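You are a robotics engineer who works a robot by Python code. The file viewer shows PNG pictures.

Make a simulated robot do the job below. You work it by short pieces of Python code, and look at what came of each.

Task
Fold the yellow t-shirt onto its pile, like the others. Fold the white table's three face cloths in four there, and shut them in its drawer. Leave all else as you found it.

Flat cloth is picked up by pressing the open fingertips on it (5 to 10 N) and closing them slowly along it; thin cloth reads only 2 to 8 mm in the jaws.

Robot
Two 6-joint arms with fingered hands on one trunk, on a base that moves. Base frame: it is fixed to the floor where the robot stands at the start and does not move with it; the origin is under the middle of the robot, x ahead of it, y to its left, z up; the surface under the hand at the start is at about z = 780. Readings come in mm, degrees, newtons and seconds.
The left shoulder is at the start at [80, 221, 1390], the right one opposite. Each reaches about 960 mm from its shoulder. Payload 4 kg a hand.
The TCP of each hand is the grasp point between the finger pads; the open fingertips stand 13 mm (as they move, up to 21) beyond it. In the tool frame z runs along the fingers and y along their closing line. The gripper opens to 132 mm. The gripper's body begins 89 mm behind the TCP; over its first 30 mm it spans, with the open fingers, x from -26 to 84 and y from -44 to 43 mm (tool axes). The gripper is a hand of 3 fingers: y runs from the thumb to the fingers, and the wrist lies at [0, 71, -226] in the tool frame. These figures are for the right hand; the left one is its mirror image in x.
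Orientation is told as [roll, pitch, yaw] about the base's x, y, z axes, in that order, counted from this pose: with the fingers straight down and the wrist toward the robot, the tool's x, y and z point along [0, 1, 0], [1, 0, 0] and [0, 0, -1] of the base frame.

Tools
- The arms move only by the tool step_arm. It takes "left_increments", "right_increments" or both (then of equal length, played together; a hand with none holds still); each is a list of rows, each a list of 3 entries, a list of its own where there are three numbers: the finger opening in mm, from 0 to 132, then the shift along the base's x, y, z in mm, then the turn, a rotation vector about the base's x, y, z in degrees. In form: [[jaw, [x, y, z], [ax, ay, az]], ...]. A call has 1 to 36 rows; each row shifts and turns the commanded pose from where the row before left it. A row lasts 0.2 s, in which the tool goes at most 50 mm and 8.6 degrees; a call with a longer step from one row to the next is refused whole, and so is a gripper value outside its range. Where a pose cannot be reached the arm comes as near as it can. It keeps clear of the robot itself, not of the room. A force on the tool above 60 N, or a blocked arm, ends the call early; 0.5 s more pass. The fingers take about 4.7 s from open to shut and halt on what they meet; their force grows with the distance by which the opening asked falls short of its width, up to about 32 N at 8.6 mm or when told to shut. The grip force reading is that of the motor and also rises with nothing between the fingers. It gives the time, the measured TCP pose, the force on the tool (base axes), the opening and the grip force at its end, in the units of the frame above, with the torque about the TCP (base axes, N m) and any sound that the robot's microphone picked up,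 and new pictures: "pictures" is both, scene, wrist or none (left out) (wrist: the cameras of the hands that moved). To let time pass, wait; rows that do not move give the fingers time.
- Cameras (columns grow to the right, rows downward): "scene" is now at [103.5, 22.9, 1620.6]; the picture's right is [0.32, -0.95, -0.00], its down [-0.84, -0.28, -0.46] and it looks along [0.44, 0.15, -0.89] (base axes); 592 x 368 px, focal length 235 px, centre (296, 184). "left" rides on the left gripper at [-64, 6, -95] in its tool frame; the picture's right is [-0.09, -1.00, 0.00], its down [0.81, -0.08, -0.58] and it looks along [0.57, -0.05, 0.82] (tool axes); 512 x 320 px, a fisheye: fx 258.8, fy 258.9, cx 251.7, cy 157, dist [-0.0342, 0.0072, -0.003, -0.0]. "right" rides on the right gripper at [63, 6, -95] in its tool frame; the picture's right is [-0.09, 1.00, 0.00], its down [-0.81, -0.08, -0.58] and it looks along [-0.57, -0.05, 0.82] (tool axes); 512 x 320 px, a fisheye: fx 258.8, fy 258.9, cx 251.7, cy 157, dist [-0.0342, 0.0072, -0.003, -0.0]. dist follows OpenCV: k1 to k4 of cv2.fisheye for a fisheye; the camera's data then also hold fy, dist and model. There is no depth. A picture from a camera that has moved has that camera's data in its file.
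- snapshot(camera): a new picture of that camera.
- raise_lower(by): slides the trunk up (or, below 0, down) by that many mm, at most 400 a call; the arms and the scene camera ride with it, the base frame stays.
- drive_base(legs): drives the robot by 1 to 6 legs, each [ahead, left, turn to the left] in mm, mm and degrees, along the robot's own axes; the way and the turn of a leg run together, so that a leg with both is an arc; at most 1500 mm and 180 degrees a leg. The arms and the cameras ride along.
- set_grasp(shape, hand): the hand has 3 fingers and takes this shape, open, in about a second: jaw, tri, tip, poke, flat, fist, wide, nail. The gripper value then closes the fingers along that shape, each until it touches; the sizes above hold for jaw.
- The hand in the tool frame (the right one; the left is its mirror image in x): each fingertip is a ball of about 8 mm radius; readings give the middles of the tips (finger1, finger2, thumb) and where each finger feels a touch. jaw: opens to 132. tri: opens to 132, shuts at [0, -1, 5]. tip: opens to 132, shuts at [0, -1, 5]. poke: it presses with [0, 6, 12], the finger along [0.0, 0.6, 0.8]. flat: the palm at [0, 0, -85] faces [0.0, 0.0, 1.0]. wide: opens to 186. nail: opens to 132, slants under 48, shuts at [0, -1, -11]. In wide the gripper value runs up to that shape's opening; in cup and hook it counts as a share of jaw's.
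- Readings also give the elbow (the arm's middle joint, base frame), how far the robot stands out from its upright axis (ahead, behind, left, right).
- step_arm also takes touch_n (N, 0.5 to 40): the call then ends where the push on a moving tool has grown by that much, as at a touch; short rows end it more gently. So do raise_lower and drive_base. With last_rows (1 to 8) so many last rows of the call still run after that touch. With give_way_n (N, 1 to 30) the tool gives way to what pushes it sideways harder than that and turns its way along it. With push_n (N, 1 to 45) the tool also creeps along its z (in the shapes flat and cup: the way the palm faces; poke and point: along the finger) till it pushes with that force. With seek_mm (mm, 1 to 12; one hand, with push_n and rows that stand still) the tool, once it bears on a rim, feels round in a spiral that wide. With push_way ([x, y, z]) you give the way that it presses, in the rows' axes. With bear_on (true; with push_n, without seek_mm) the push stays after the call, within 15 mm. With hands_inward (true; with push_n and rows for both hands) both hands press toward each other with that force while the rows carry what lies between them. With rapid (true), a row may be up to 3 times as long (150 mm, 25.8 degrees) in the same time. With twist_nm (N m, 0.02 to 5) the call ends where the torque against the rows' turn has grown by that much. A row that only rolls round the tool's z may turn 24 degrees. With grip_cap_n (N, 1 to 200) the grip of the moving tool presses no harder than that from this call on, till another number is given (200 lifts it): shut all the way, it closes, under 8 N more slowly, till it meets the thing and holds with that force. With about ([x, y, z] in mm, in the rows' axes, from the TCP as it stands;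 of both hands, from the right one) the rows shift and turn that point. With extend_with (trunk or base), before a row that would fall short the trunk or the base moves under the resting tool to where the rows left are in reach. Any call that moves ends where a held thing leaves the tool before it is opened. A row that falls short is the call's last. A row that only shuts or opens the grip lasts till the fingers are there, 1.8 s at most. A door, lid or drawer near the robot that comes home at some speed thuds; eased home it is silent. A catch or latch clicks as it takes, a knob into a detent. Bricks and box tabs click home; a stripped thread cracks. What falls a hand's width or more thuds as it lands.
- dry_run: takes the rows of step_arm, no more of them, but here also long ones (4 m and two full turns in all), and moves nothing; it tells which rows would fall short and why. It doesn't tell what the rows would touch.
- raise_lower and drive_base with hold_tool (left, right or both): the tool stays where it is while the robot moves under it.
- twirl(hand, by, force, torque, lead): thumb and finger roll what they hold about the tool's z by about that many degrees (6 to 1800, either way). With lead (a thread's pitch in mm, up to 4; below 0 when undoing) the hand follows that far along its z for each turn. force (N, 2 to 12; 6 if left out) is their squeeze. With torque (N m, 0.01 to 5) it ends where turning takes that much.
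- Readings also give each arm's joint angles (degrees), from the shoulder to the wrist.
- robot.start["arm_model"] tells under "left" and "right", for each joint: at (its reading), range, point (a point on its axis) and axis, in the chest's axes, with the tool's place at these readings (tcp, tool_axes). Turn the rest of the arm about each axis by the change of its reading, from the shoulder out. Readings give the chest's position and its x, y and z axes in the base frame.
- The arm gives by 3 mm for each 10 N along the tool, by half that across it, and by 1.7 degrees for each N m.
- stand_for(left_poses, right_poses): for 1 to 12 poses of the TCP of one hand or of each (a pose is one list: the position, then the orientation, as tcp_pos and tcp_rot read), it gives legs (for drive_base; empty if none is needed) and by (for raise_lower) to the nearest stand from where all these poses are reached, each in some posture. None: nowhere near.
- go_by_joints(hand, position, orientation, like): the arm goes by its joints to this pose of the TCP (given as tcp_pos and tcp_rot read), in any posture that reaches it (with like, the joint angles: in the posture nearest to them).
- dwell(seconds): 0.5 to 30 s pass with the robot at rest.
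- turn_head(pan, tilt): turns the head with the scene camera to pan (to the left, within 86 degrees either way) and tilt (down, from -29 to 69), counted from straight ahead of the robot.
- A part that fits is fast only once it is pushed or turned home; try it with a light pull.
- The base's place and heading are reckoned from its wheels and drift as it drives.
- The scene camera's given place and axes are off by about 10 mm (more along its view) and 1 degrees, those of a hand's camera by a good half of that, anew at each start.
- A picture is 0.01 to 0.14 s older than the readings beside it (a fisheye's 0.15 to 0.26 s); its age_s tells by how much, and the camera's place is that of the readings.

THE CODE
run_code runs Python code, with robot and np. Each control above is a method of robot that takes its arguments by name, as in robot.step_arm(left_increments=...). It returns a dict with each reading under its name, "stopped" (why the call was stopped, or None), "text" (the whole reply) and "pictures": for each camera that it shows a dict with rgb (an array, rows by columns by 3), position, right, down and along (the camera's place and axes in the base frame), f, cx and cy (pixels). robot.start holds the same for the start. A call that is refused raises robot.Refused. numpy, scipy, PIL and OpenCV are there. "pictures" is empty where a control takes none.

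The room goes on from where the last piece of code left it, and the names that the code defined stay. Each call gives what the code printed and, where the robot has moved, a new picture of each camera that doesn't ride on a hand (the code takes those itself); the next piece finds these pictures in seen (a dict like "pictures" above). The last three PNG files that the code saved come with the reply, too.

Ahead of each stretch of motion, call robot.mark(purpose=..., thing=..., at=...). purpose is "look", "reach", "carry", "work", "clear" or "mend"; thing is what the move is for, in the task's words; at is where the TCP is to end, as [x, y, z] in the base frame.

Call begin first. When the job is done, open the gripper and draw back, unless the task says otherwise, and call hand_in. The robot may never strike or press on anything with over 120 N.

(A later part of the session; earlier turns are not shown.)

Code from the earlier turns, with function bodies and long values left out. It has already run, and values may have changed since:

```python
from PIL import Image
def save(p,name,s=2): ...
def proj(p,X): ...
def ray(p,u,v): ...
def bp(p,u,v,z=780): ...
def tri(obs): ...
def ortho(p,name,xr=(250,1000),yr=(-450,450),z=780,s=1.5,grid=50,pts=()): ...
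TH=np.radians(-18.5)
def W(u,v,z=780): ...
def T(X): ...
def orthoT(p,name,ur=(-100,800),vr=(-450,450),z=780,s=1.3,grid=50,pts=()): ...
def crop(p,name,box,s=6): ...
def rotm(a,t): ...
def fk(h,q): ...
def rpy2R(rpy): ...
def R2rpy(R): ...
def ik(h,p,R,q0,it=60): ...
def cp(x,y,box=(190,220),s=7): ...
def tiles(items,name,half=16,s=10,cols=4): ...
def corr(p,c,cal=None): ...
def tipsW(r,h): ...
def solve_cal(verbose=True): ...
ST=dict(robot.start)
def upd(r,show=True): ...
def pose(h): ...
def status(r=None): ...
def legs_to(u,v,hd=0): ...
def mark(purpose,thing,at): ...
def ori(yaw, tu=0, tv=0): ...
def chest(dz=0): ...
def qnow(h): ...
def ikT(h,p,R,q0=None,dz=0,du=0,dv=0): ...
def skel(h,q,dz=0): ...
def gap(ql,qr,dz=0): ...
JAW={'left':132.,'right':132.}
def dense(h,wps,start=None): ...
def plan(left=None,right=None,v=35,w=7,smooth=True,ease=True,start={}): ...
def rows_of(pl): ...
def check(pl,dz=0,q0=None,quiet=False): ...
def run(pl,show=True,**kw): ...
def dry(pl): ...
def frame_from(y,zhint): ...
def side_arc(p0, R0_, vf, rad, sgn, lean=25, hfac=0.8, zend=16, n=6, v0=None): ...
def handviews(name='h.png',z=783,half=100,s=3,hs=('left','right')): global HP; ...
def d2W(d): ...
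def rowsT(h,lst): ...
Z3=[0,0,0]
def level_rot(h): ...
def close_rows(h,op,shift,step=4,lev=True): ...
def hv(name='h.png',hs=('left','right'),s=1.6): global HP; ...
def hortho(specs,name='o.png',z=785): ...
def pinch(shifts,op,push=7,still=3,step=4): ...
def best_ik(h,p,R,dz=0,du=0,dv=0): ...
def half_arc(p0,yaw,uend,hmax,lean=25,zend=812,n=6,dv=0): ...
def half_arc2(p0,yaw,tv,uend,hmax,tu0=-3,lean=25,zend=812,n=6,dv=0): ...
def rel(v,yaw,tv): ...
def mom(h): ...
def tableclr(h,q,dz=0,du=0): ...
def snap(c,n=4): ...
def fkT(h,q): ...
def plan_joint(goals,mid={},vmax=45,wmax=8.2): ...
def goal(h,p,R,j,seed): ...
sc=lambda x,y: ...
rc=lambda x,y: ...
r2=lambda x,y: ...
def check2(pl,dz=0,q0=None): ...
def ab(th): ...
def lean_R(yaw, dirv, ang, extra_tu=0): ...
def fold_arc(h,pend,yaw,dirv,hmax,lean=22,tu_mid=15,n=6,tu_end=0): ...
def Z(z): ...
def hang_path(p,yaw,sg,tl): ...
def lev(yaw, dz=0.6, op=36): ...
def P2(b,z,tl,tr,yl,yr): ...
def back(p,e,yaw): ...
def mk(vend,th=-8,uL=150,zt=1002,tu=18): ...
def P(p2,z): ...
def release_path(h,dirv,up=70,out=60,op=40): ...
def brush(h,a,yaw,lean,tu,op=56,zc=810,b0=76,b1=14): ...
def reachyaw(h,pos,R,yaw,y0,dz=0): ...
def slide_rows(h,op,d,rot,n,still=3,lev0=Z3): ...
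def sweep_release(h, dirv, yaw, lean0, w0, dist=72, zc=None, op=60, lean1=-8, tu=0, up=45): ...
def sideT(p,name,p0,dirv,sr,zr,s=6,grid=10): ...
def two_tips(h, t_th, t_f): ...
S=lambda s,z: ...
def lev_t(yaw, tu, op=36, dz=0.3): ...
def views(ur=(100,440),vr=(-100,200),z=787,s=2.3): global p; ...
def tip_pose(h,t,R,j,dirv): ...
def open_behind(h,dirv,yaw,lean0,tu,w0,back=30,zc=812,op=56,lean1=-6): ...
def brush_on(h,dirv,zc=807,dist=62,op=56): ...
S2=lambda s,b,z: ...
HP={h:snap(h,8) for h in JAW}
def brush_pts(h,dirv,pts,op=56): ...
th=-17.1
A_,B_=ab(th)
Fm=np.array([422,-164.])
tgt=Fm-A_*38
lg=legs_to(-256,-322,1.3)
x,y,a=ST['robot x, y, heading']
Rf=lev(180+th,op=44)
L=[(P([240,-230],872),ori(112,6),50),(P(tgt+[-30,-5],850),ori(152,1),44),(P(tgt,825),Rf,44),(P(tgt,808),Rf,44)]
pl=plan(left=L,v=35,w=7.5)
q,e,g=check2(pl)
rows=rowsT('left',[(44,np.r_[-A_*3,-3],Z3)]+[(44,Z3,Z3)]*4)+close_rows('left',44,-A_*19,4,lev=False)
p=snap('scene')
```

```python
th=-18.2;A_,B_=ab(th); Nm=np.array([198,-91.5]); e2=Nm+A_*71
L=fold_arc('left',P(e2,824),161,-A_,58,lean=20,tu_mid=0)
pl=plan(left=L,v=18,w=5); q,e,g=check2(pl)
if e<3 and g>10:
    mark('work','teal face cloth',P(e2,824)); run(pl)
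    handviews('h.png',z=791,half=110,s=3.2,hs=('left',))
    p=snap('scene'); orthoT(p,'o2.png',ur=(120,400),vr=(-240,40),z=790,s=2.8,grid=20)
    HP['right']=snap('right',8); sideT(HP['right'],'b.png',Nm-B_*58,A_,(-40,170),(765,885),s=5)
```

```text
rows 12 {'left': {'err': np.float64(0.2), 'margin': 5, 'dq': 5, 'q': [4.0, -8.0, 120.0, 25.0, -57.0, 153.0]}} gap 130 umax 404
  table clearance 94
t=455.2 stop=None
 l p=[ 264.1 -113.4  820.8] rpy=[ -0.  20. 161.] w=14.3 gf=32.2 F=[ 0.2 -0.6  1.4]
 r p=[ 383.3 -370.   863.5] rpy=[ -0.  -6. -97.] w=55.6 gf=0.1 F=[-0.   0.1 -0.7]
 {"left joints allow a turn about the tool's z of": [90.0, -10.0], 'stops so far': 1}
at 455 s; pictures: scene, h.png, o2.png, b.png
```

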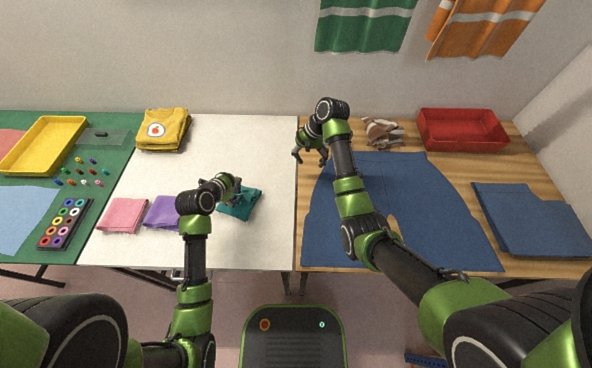

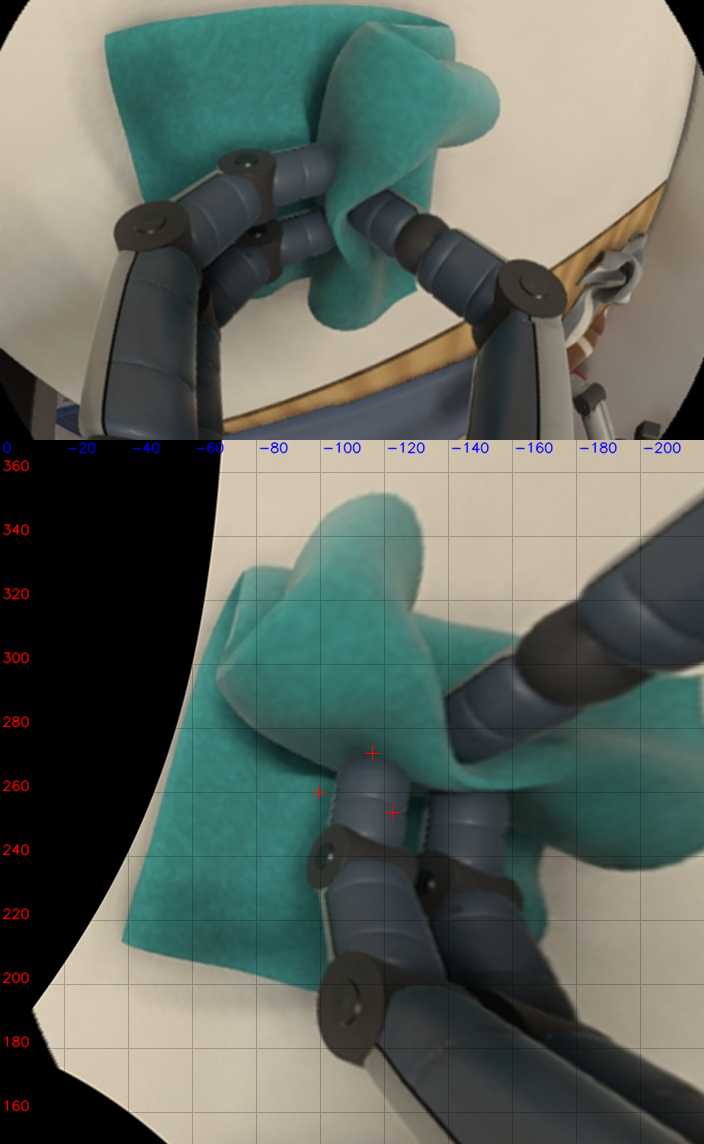

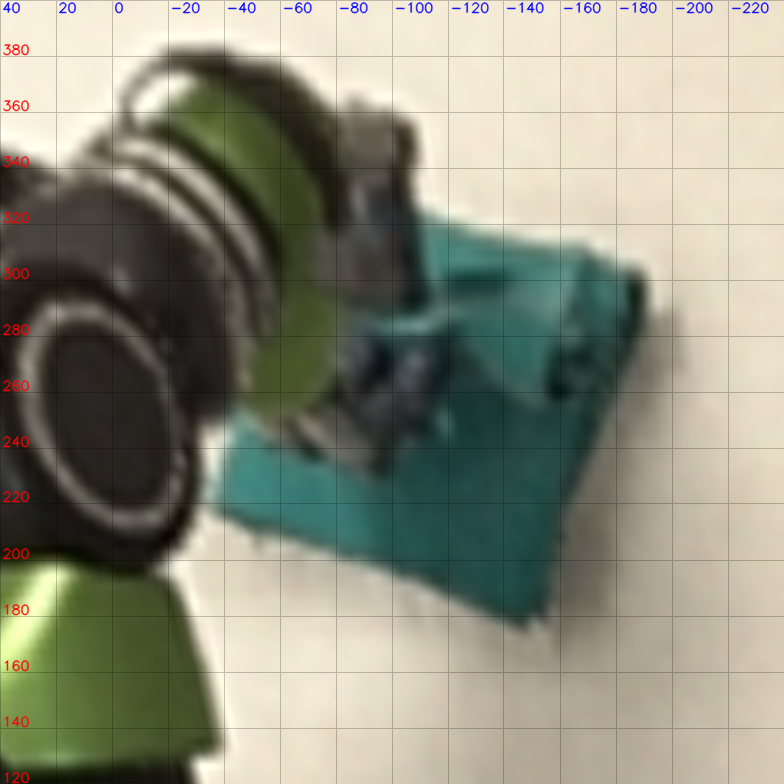

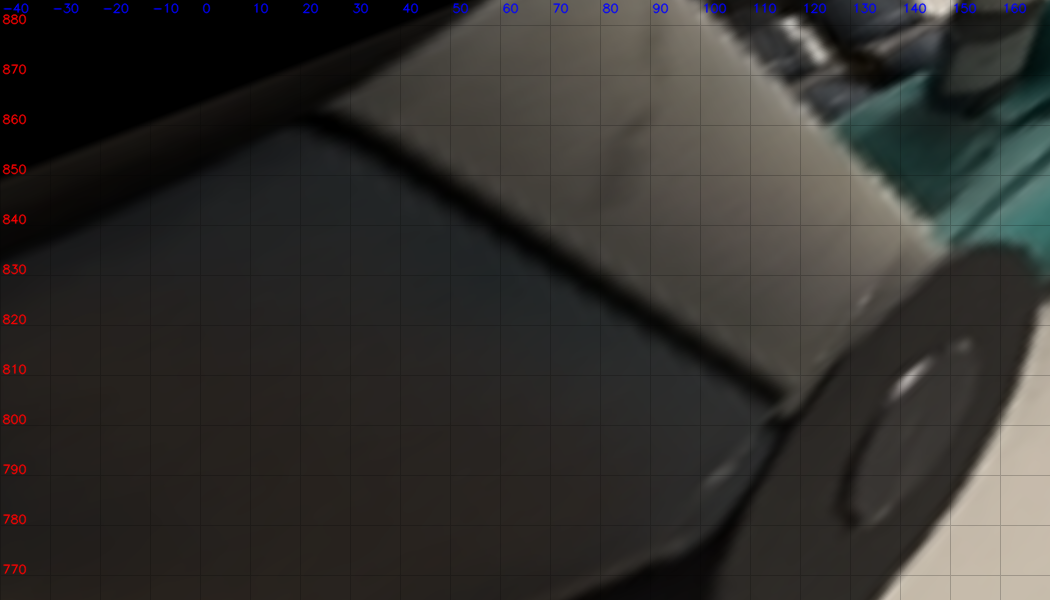

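```python
c0=np.array([199,-92.]); S2=lambda s,b,z: P(c0+A_*s+B_*b,z)
JAW['left']=15.
wp=[two_tips('left',S2(80,0,823),S2(42,0,814)),two_tips('left',S2(96,2,836),S2(38,2,830)),two_tips('left',S2(118,12,838),S2(42,12,842)),two_tips('left',S2(124,22,821),S2(46,22,836))]
pl=plan(left=wp,v=14,w=4); q,e,g=check2(pl)
if e<3 and g>10:
    mark('clear','teal face cloth',wp[-1][0]); run(pl); print([T(x).round(1) for x in tipsW(ST,'left')])
    hv(hs=('left',),s=2); p=snap('scene'); orthoT(p,'o2.png',ur=(120,400),vr=(-240,40),z=800,s=2.8,grid=20)
```

```text
rows 12 {'left': {'err': np.float64(0.2), 'margin': 9, 'dq': 4, 'q': [-0.0, 14.0, 104.0, 9.0, -90.0, 163.0]}} gap 183 umax 346
  table clearance 105
t=458.0 stop=None
 l p=[287.6 -98.5 832.6] rpy=[  0. -11. 162.] w=60.5 gf=0.0 F=[ 0.1 -0.2  0.7]
 r p=[ 383.2 -370.   863.4] rpy=[ -0.  -6. -97.] w=55.6 gf=0.1 F=[ 0.1  0.1 -0.8]
 {"left joints allow a turn about the tool's z of": [60.0, -10.0], 'stops so far': 1}
[array([254.7, -75.5, 834.8]), array([248.1, -97.8, 834.5]), array([ 323.2, -110. ,  820.8])]
at 458 s; pictures: scene, h.png, o2.png
```

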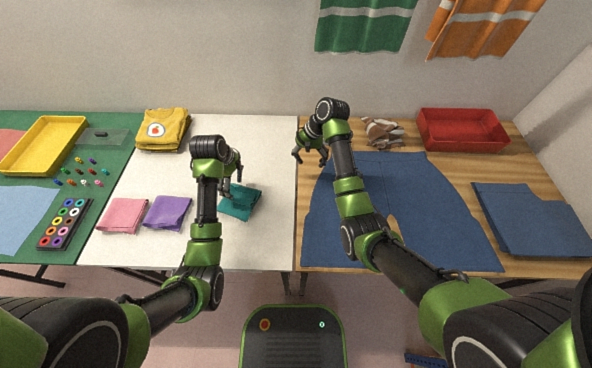

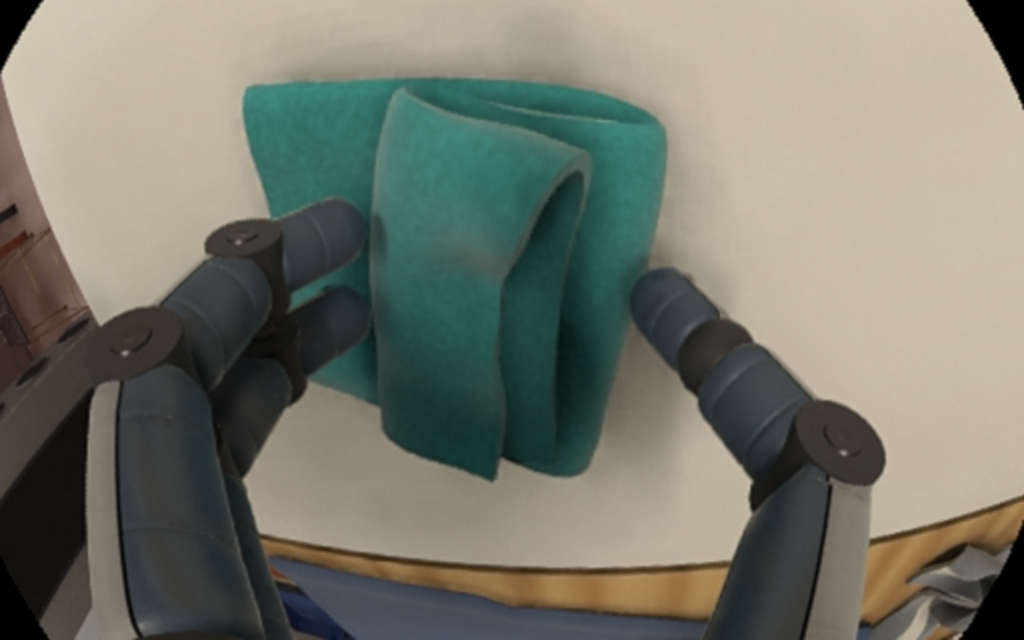

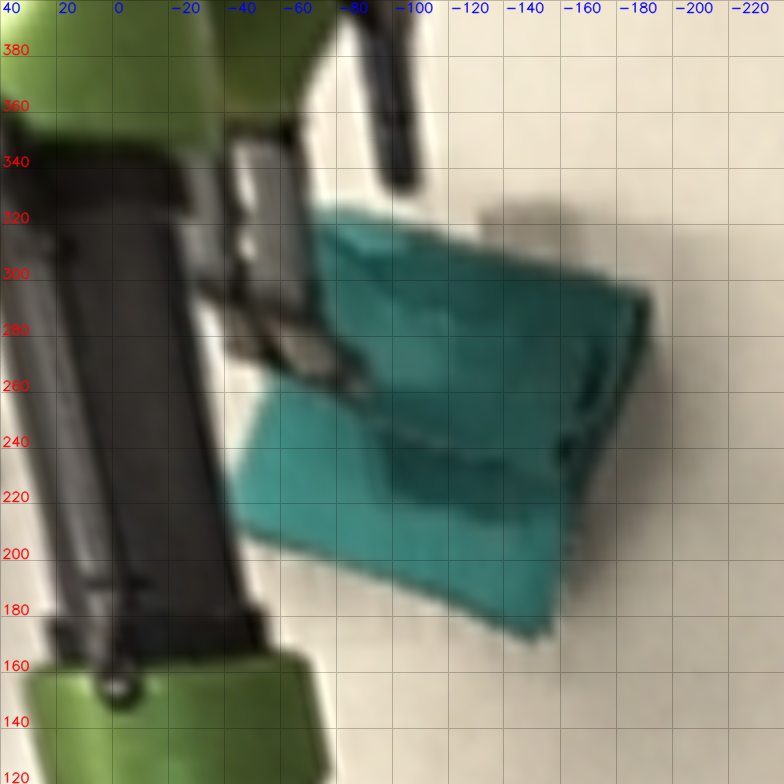

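```python
JAW['left']=61.
wp=[two_tips('left',S2(s,b,z),S2(s-77,b,z+14)) for s,b,z in ((108,26,820),(80,27,824),(48,22,829),(15,12,824),(-12,8,823),(-26,4,868))]
pl=plan(left=wp,v=15,w=4); q,e,g=check2(pl)
if e<3 and g>10:
    mark('work','teal face cloth',wp[-1][0]); run(pl)
    hv(hs=('left',),s=2); p=snap('scene',6); orthoT(p,'o2.png',ur=(20,400),vr=(-240,380),z=800,s=2,grid=20)
    HP['right']=snap('right',8); crop(HP['right'],'b.png',(0,120,200,320),4)
```

```text
rows 15 {'left': {'err': np.float64(0.3), 'margin': 9, 'dq': 3, 'q': [6.0, -3.0, 134.0, 13.0, -103.0, 160.0]}} gap 188 umax 342
  table clearance 108
t=461.5 stop=None
 l p=[139.8 -68.1 879.4] rpy=[  0. -10. 162.] w=60.9 gf=0.1 F=[ 0.8 -0.1  0.3]
 r p=[ 383.2 -369.9  863.5] rpy=[ -0.  -6. -97.] w=55.6 gf=0.1 F=[-0.  -0.2 -1.1]
 {"left joints allow a turn about the tool's z of": [30.0, -10.0], 'stops so far': 1}
at 462 s; pictures: scene, h.png, o2.png, b.png
```

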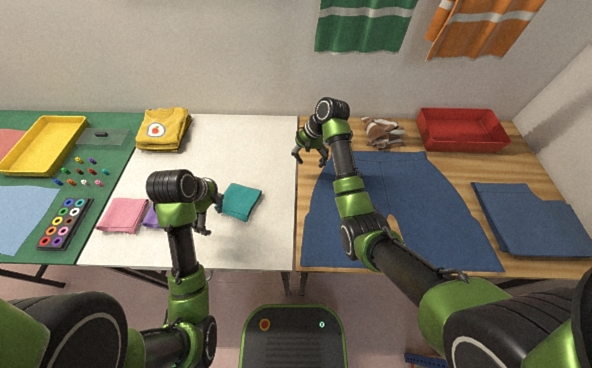

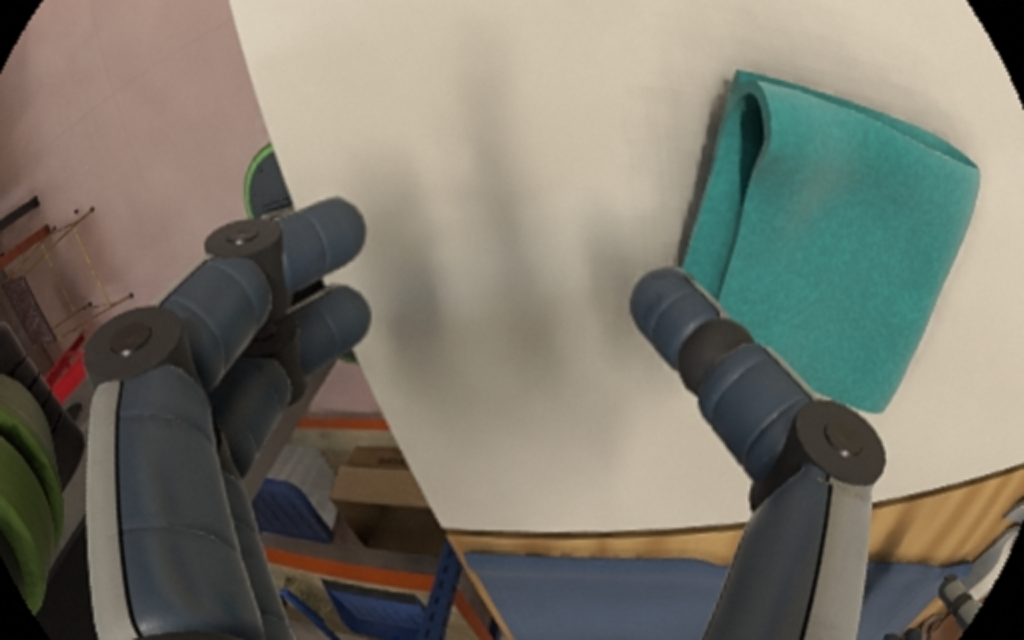

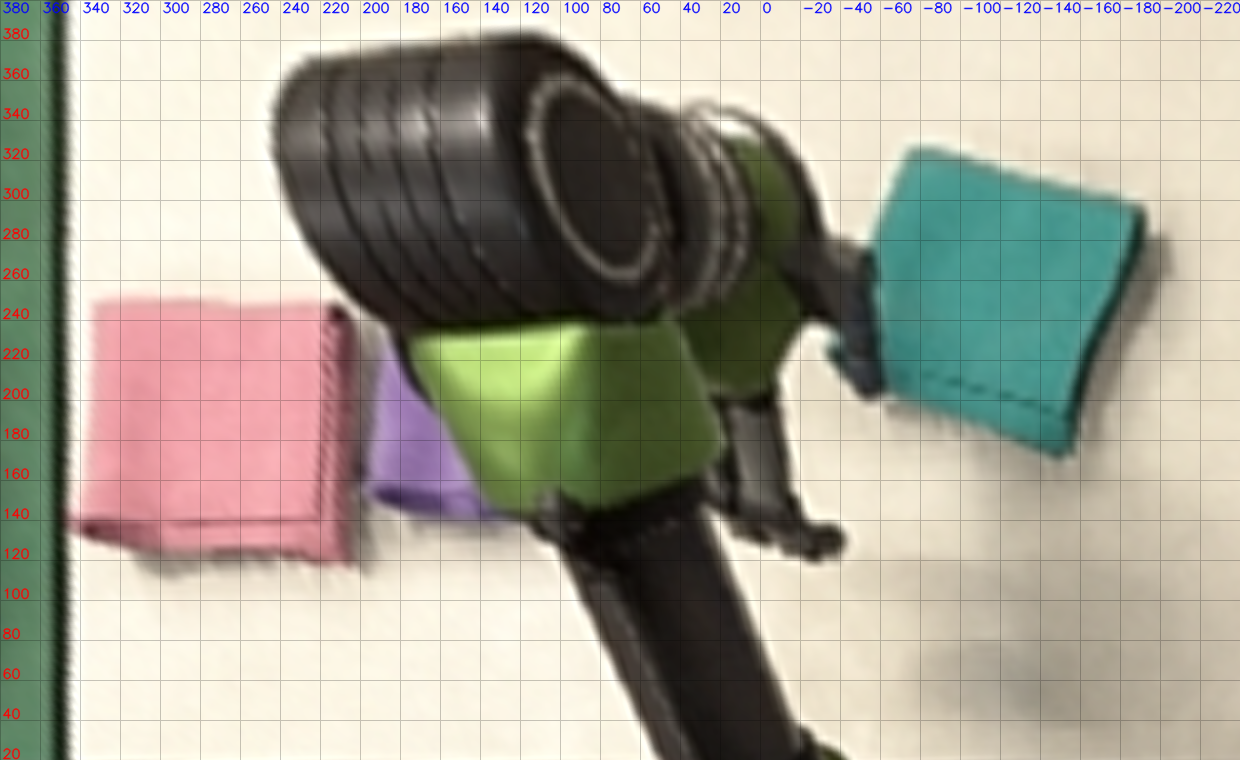

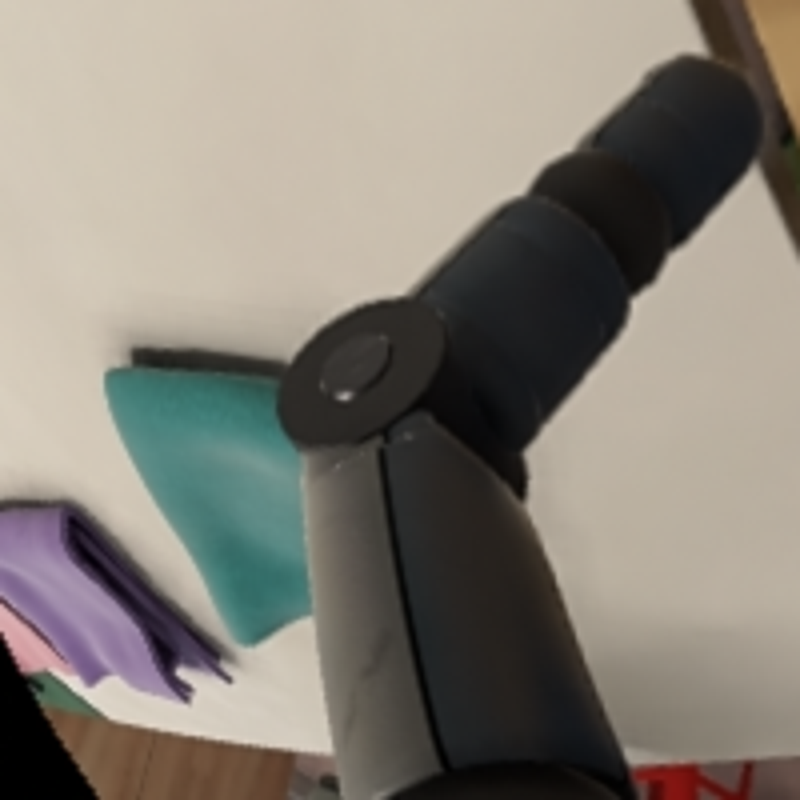

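```python
a=orthoT(HP['left'],None,ur=(-1500,200),vr=(-900,900),z=0,s=0.4,grid=200); b=orthoT(HP['right'],None,ur=(-1500,200),vr=(-900,900),z=0,s=0.4,grid=200)
Image.fromarray(np.hstack([a,b])).save('o.png')
crop(p,'a.png',(60,255,320,330),4)
```

```text
at 462 s; pictures: o.png, a.png
```

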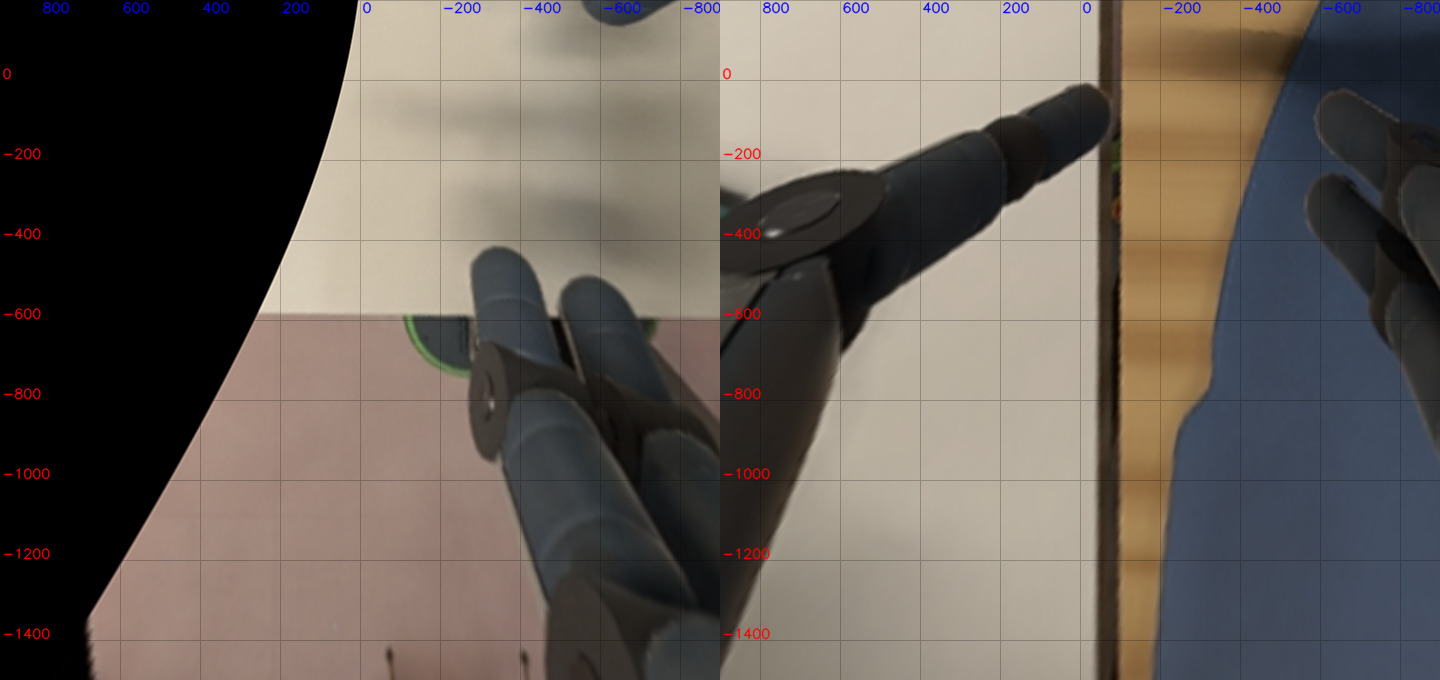

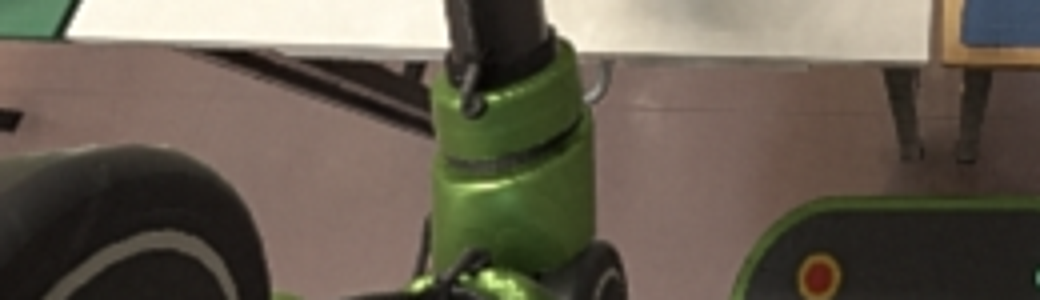

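```python
x,y,a=ST['robot x, y, heading']; b0=T(np.array([x,y,0]))
tasks=[('right',(0,22,702),ori(0,70),[-20,10,90,0,-20,10]),('right',(-220,22,702),ori(0,70),[-20,-20,100,0,-20,10]),
 ('left',(180,275,800),lev(88),[0,20,70,35,-80,100]),('left',(200,125,800),lev(88),[0,20,70,35,-80,100]),('right',(245,-112,800),lev(-108),[0,20,70,35,-80,100]),
 ('left',(-85,150,685),lev(90),[0,0,100,35,-100,100]),('left',(-85,22,685),lev(90),[0,0,100,35,-100,100]),('right',(-85,-105,685),lev(-90),[0,0,100,35,-100,100]),('left',(-70,150,860),ori(90,8),[0,0,100,35,-100,100])]
for ub,vb,dz in ((-480,60,0),(-520,60,0),(-520,60,-60),(-500,100,-30),(-540,100,-100)):
    print(ub,vb,dz)
    for h,pos,R,q0 in tasks:
        q,e,m=ikT(h,np.array(pos,float),R,np.array(q0,float),dz,ub-b0[0],vb-b0[1]); print('   ',h[0],pos,q.round().astype(int),round(e),round(m))
```

```text
-480 60 0
    r (0, 22, 702) [-39 -15  98 -22 -62  47] 0 49
    r (-220, 22, 702) [-92 -29 108 -30 -82  99] 0 15
    l (180, 275, 800) [   4   35   64   38 -102   90] 0 13
    l (200, 125, 800) [-10  41  54  38 -90  99] 0 25
    r (245, -112, 800) [  3  42  52  36 -83 106] 0 32
    l (-85, 150, 685) [-14  -8 103  37 -87 103] 0 28
    l (-85, 22, 685) [-33   0  96  33 -75 119] 0 40
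    r (-85, -105, 685) [  3 -11 106  38 -95  92] 0 20
    l (-70, 150, 860) [ -13   -4  129   39 -104  116] 0 11
-520 60 0
    r (0, 22, 702) [-34 -10  94 -20 -60  42] 0 53
    r (-220, 22, 702) [-80 -29 108 -30 -76  88] 0 27
    l (180, 275, 800) [  3  44  48  38 -96  86] 0 19
    l (200, 125, 800) [-10  52  33  38 -82  92] 0 31
    r (245, -112, 800) [  3  55  27  38 -74  99] 0 25
    l (-85, 150, 685) [-13  -2  97  37 -87 102] 0 28
    l (-85, 22, 685) [-30   5  89  34 -76 116] 0 39
    r (-85, -105, 685) [  3  -5 100  38 -95  92] 0 20
    l (-70, 150, 860) [ -12    2  123   39 -104  114] 0 11
-520 60 -60
    r (0, 22, 702) [-34 -11 105 -18 -70  38] 0 42
    r (-220, 22, 702) [-80 -31 119 -30 -84  83] 0 27
    l (180, 275, 800) [   3   44   58   39 -104   92] 0 11
    l (200, 125, 800) [-10  50  47  38 -91  99] 0 24
    r (245, -112, 800) [  3  52  43  36 -84 107] 0 31
    l (-85, 150, 685) [-13  -1 107  37 -95 108] 0 20
    l (-85, 22, 685) [-30   5  99  33 -85 122] 0 30
    r (-85, -105, 685) [   3   -4  109   39 -103   98] 0 12
    l (-70, 150, 860) [ -12    7  128   42 -112  122] 0 3
-500 100 -30
    r (0, 22, 702) [-30 -17 105 -17 -63  36] 0 42
    r (-220, 22, 702) [-85 -36 117 -30 -80  92] 0 22
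    l (180, 275, 800) [   0   39   62   39 -101   94] 0 14
    l (200, 125, 800) [-14  47  48  37 -87 101] 0 28
    r (245, -112, 800) [  6  47  47  37 -86 103] 0 29
    l (-85, 150, 685) [-19  -3 104  36 -87 111] 0 28
    l (-85, 22, 685) [-36   6  94  31 -77 124] 0 38
    r (-85, -105, 685) [  10   -7  107   39 -103   90] 0 12
    l (-70, 150, 860) [ -19    3  127   37 -105  123] 0 10
-540 100 -100
    r (0, 22, 702) [-26 -12 112 -14 -74  28] 0 35
    r (-220, 22, 702) [-69 -37 129 -28 -82  72] 0 18
    l (180, 275, 800) [   0   49   55   39 -103   97] 0 12
    l (200, 125, 800) [-13  58  37  37 -89 101] 0 26
    r (245, -112, 800) [  6  59  36  37 -86 104] 0 29
    l (-85, 150, 685) [-18   4 107  36 -97 116] 0 18
    l (-85, 22, 685) [-33  12  97  31 -87 127] 0 28
    r (-85, -105, 685) [   9    1  111   41 -112   98] 0 3
    l (-70, 150, 860) [ -17   15  126   40 -114  129] 0 1
at 462 s; pictures: none, as the robot has not moved
```

```python
mark('reach','drawer',(0,22,702))
lg=legs_to(-510,75,0); print(lg)
r=upd(robot.drive_base(legs=lg)); x,y,a=ST['robot x, y, heading']; print(T(np.array([x,y,0])),a-np.degrees(TH))
p=snap('scene',8); save(p,'s.png',2); crop(p,'a.png',(200,170,420,290),5)
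```

```text
[[-246.4756578184515, 400.4860691654462, -1.3999999999999986]]
t=464.5 stop=None
 l p=[-99.3 321.5 879.5] rpy=[  0. -11. 160.] w=60.9 gf=0.1 F=[ 0.3 -0.1  0.8]
 r p=[135.6  12.5 862.7] rpy=[ -0.  -6. -99.] w=55.6 gf=0.0 F=[ 0.3  0.1 -1.1]
 {'stops so far': 1}
[-505.42391547   80.69675131    0.        ] -0.3999999999999986
at 464 s; pictures: scene, s.png, a.png
```

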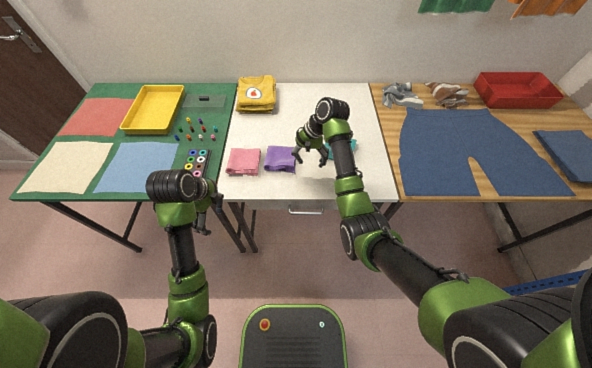

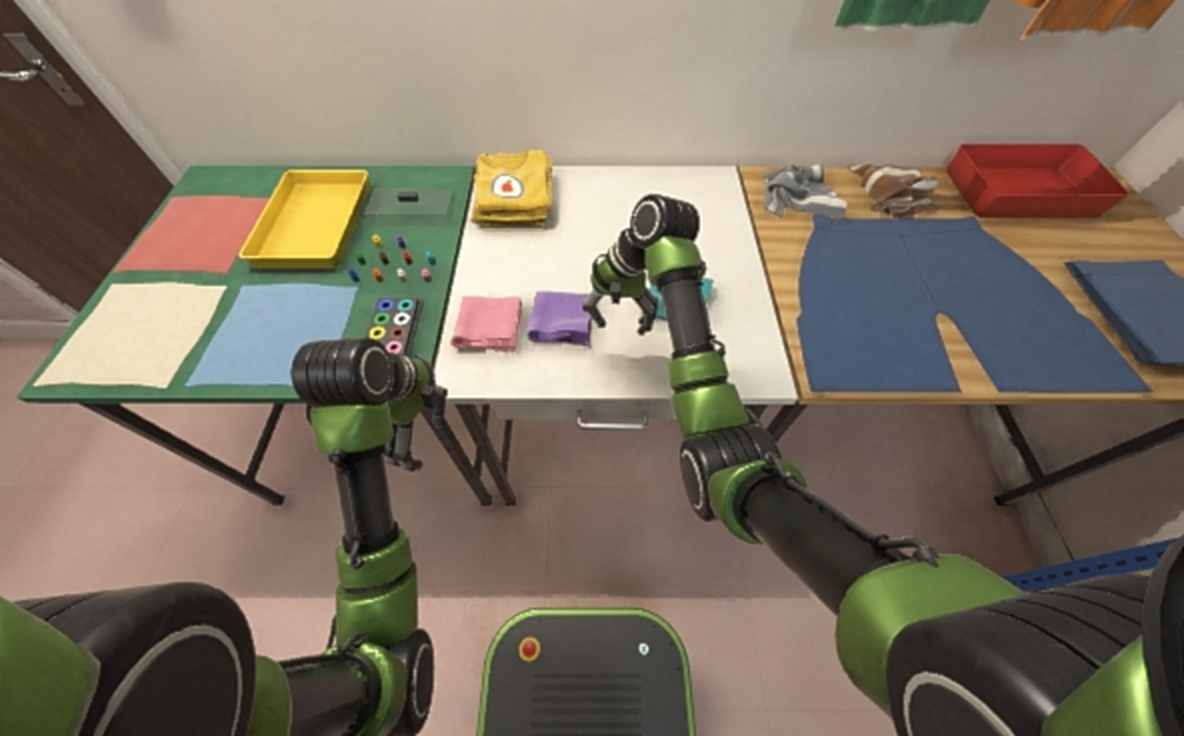

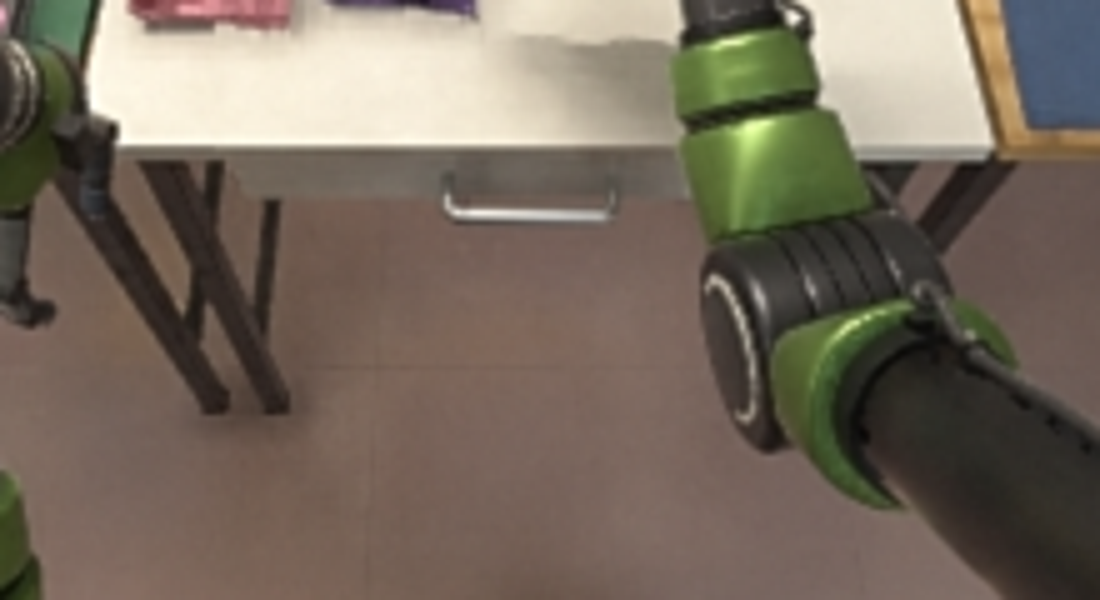

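```python
PS=p
for z in (690,702,715): print(z,[T(bp(p,200+x/5,170+y/5,z)).round() for x,y in ((450,213),(612,213),(447,178),(613,178))])
Rh=ori(0,68); JAW['right']=56.
R=[(P([70,15],880),ori(-80,14),50),(P([-30,20],860),ori(-45,38),44),(P([-85,22],790),ori(-12,60),40),(P([-75,22],730),Rh,40)]
pl=plan(right=R,v=35,w=7.5); q,e,g=check2(pl); print(dry(pl))
```

```text
690 [array([ 16.,  88., 690.]), array([ 16., -41., 690.]), array([ 47.,  91., 690.]), array([ 47., -44., 690.])]
702 [array([ 10.,  88., 702.]), array([ 10., -40., 702.]), array([ 41.,  91., 702.]), array([ 41., -43., 702.])]
715 [array([  4.,  88., 715.]), array([  4., -38., 715.]), array([ 34.,  90., 715.]), array([ 34., -41., 715.])]
rows 19 {'right': {'err': np.float64(0.1), 'margin': 8, 'dq': 7, 'q': [-44.0, -22.0, 109.0, -21.0, -68.0, 48.0]}} gap 180 umax 214
  table clearance 157
every row is in reach
right fingertips at the last pose, as now bent (base frame): [[312.0, 179.0, 763.0], [305.0, 156.0, 763.0], [282.0, 177.0, 695.0]]
None
at 464 s; pictures: scene
```

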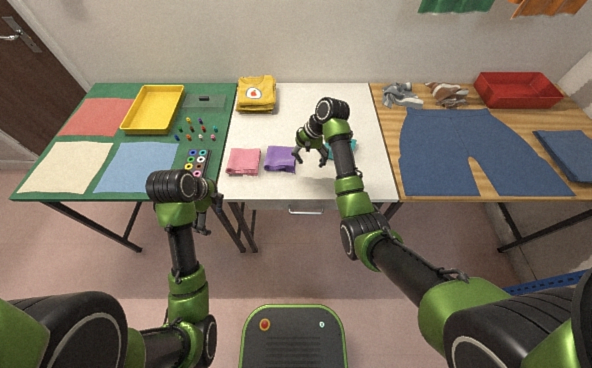

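```python
if e<3 and g>10:
    run(pl); HP['right']=snap('right',6); save(HP['right'],'h.png',2); p=snap('scene',8); crop(p,'a.png',(250,180,370,250),9)
    print(T(HP['right']['position']))
```

```text
t=468.8 stop=None
 l p=[-100.7  322.8  879.7] rpy=[  0. -10. 160.] w=60.9 gf=0.1 F=[ 0.  -0.4  0.5]
 r p=[-76.4  23.1 731.3] rpy=[  0. -68.  -0.] w=40.2 gf=0.1 F=[ 0.3  1.7 -2.1]
 {"right joints allow a turn about the tool's z of": [80.0, -230.0], 'stops so far': 1}
[-167.8580299    88.49141741  777.22739108]
at 469 s; pictures: scene, h.png, a.png
```

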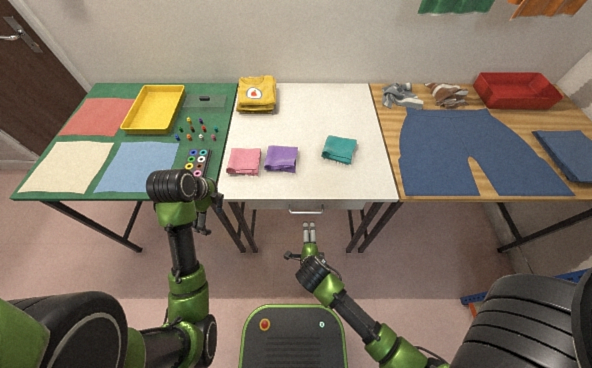

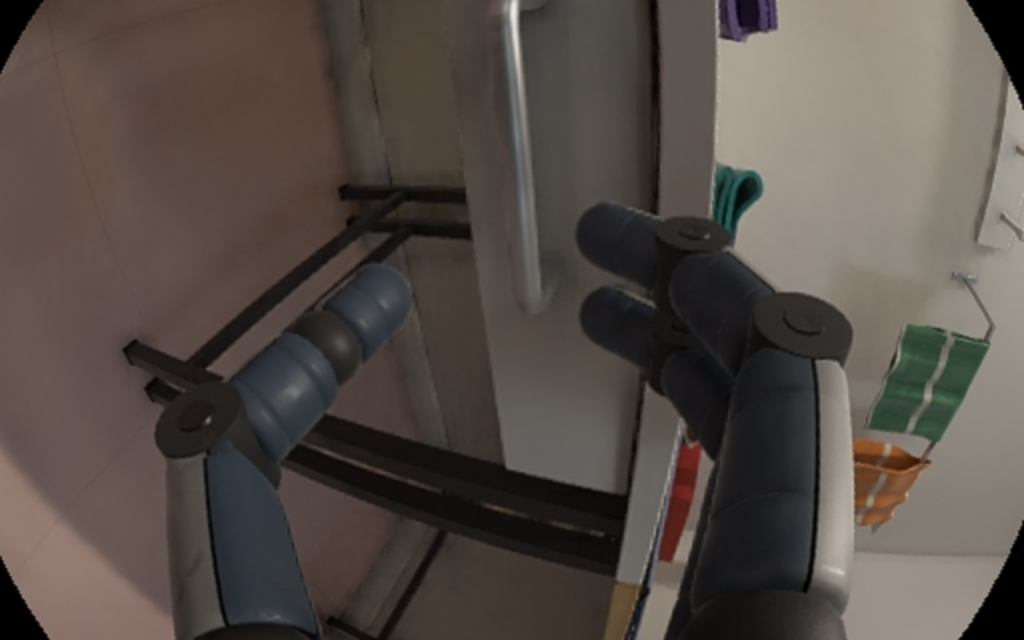

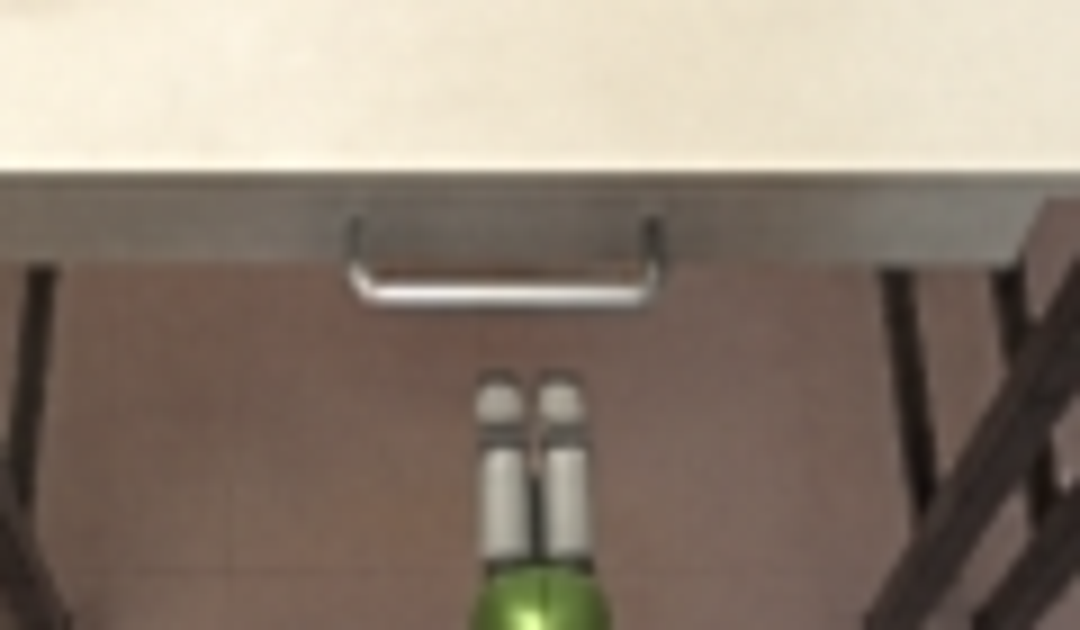

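```python
def ray_plane_T(pc,u,v,ps,a,b):
    n=np.cross(ray(ps,*a),ray(ps,*b)); d=ray(pc,u,v); t=((ps['position']-pc['position'])@n)/(d@n); return T(pc['position']+d*t)
sc_=lambda x,y:(250+x/9-0.5,180+y/9-0.5)
for u,v in ((511,35),(523,170),(531,275)): print('bar',ray_plane_T(HP['right'],u/2-.25,v/2-.25,p,sc_(380,294),sc_(630,294)).round(1))
for u,v in ((455,60),(470,230),(503,460)): print('front bottom',ray_plane_T(HP['right'],u/2-.25,v/2-.25,p,sc_(100,263),sc_(950,265)).round(1))
for u,v in ((714,60),(714,150)): print('table top edge',ray_plane_T(HP['right'],u/2-.25,v/2-.25,p,sc_(100,171),sc_(950,171)).round(1))
def on_u(pc,x,y,u0):
    d=ray(pc,x/2-.25,y/2-.25); a=T(pc['position']); b=T(pc['position']+d); return a+(b-a)*(u0-a[0])/(b[0]-a[0])
print('table underside edge',on_u(HP['right'],660,100,28).round(1),'front top',on_u(HP['right'],652,100,45).round(1),'post',on_u(HP['right'],545,287,45).round(1), 'right end', on_u(HP['right'],505,468,45).round(1))
```

```text
bar [  7.7  75.9 708. ]
bar [  8.   23.2 707.7]
bar [  8.3 -24.3 707.2]
front bottom [ 43.7  63.6 665.8]
front bottom [ 46.5 -25.6 660.2]
front bottom [  47.1 -212.3  659. ]
table top edge [ 29.8  65.9 778. ]
table top edge [ 29.3  30.3 779. ]
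table underside edge [ 28.   48.7 757.6] front top [ 45.   45.  752.5] post [ 45.  -54.  699.9] right end [  45.  -218.9  660.8]
at 469 s; pictures: none, as the robot has not moved
```

```python
Rh=ori(0,82); zt=Rh[:,2]; gp=np.array([8,24,707.5])+zt*7; JAW['right']=40.
R=[(gp-zt*50+[0,0,3],ori(0,78),30),(gp-zt*20,Rh,26),(gp,Rh,26)]
pl=plan(right=R,v=18,w=4); q,e,g=check2(pl)
q1=check(plan(right=[(gp+[-120,0,0],Rh,0),(gp+[-235,0,0],Rh,0)],start={'right':(gp,Rh)}),q0=q)
if e<3:
    mark('reach','drawer',gp); run(pl); HP['right']=snap('right'); save(HP['right'],'h.png',2); print([T(x).round(1) for x in tipsW(ST,'right')])
```

```text
rows 8 {'right': {'err': np.float64(0.1), 'margin': 39, 'dq': 5, 'q': [-36.0, -12.0, 89.0, -33.0, -46.0, 52.0]}} gap 195 umax 0
  table clearance 78
rows 12 {'right': {'err': np.float64(0.1), 'margin': 15, 'dq': 11, 'q': [-92.0, -29.0, 101.0, -43.0, -78.0, 103.0]}} gap 183 umax 0
t=470.8 stop=None
 l p=[-100.8  322.9  879.7] rpy=[  0. -10. 160.] w=60.9 gf=0.1 F=[ 0.1 -0.7  0.6]
 r p=[ 15.2  24.6 706.3] rpy=[ -0. -82.   0.] w=25.9 gf=0.0 F=[ 0.8  2.  -2.8]
 {"right joints allow a turn about the tool's z of": [50.0, -200.0], 'stops so far': 1}
[array([ 22.5,  36.7, 725.4]), array([ 22. ,  12.4, 725.5]), array([ 15.8,  24.6, 684. ])]
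at 471 s; pictures: scene, h.png
```

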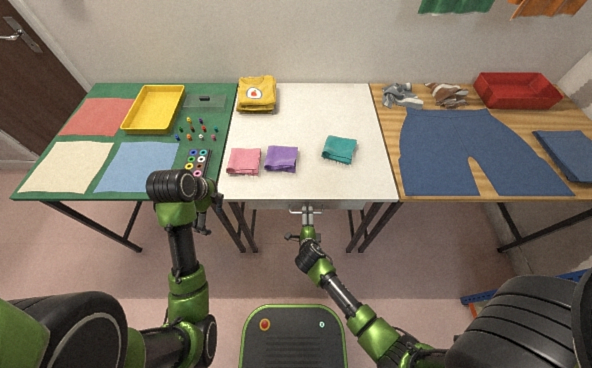

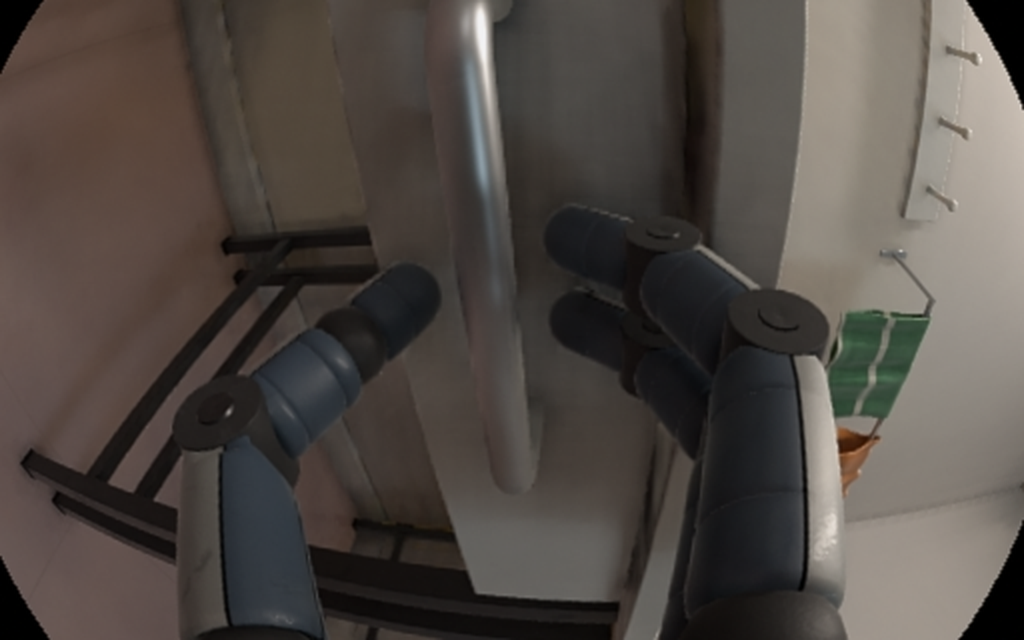

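```python
r=upd(robot.step_arm(right_increments=rowsT('right',[(j,Z3,Z3) for j in (20,14,8,0,0)]))); JAW['right']=0.; print(ST['right_fingertips'])
mark('work','drawer',(-220,24,706))
r=upd(robot.step_arm(right_increments=rowsT('right',[(0,[-d,0,0],Z3) for d in (2,3,4,5,6,7,7,6)]),give_way_n=8)); print(r['text'][-300:])
HP['right']=snap('right'); save(HP['right'],'h.png',2)
```

```text
t=473.5 stop=None
 l p=[-100.3  323.   879.5] rpy=[  0. -10. 160.] w=60.9 gf=0.1 F=[ 0.3 -0.4  0.7]
 r p=[ 17.6  24.2 704.2] rpy=[ -0. -82.   0.] w=5.2 gf=31.6 F=[ 7.1  2.7 -4.3]
 {'left_mean force': [0.02, -0.51, 0.57], 'right_mean force': [3.16, 1.32, -3.17], 'right_touch': [None, None, [0.7, -1.8, -4.7]], "right joints allow a turn about the tool's z of": [50.0, -200.0], 'stops so far': 1}
[[12.0, 2.0, 1.8], [-12.4, 1.7, 1.4], [-0.4, -3.3, 0.0]]
t=475.6 stop=None
 l p=[-100.4  322.9  879.4] rpy=[  0. -10. 160.] w=60.9 gf=0.0 F=[ 0.3 -0.4  0.9]
 r p=[-21.9  24.3 704.4] rpy=[ -1. -82.   1.] w=4.5 gf=31.7 F=[ 9.3  3.8 -5.7]
 {'right_touch': [None, None, [0.4, -2.3, -4.7]], "right joints allow a turn about the tool's z of": [50.0, -210.0], 'stops so far': 1}
k travel left (down, up): [-547.0, 293.0]
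robot x, y, heading: [-97.7, 365.3, -18.9]
stands out: [500.0, 290.0, 330.0, 340.0]
chest position: [-95.2, 364.1, 1294.8]
chest axes: [[0.9472, -0.3207, -0.0027], [0.3207, 0.9472, -0.0002], [0.0026, -0.0006, 1.0]]
head pan, tilt: [0.0, 58.0]
stops so far: 1
at 476 s; pictures: scene, h.png
```

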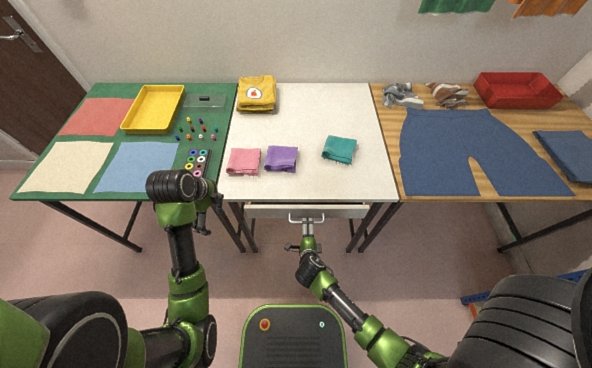

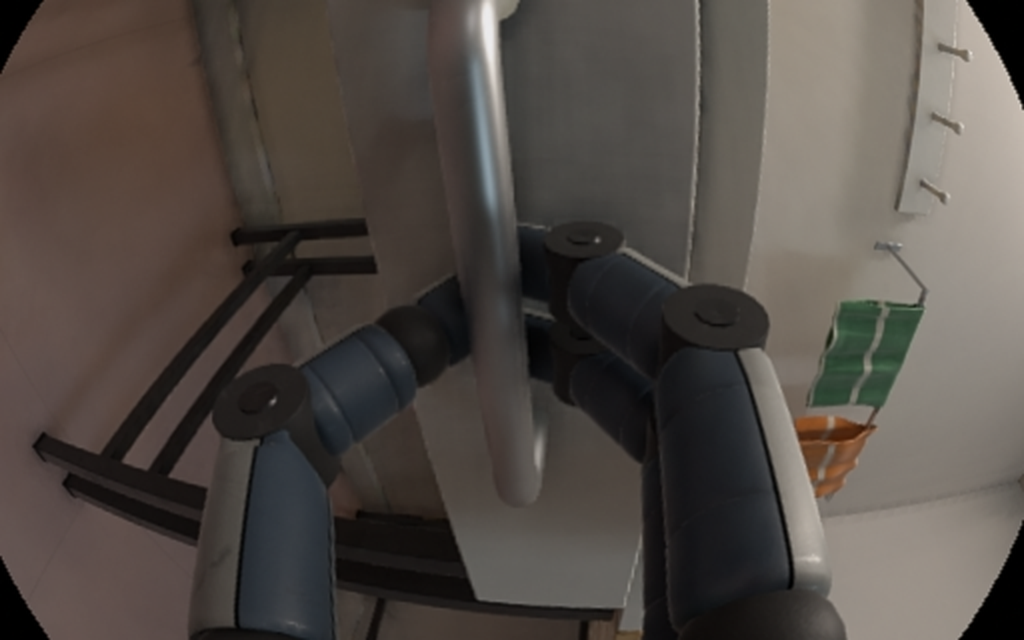

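```python
r=upd(robot.step_arm(right_increments=rowsT('right',[(0,[-d,0,0],Z3) for d in (5,10,13,14,14,14,14,14,13,11,8)]),give_way_n=8))
if not r['stopped']:
    r=upd(robot.step_arm(right_increments=rowsT('right',[(0,[-5,0,0],Z3)]*13),give_way_n=8,touch_n=15))
p=snap('scene',8); crop(p,'a.png',(200,130,420,310),5); orthoT(p,'o.png',ur=(-260,100),vr=(-300,340),z=668,s=1.8,grid=20)
```

```text
t=478.3 stop=None
 l p=[-100.3  323.   879.4] rpy=[  0. -10. 160.] w=60.9 gf=0.1 F=[ 0.3 -0.3  0.6]
 r p=[-151.9   24.6  704.4] rpy=[ -0. -82.   0.] w=4.2 gf=32.0 F=[ 9.   5.4 -6.7]
 {'right_touch': [None, None, [0.2, -2.0, -4.8]], "right joints allow a turn about the tool's z of": [50.0, -100.0], 'stops so far': 1}
t=481.4 stop=None
 l p=[-100.3  323.   879.4] rpy=[  0. -10. 160.] w=60.9 gf=0.0 F=[ 0.5 -0.2  0.7]
 r p=[-215.9   24.7  704.4] rpy=[ -1. -82.   1.] w=4.2 gf=31.6 F=[ 9.1  5.7 -7.6]
 {'right_touch': [None, None, [0.0, -2.1, -4.3]], "right joints allow a turn about the tool's z of": [50.0, -60.0], 'stops so far': 1}
at 481 s; pictures: scene, a.png, o.png
```

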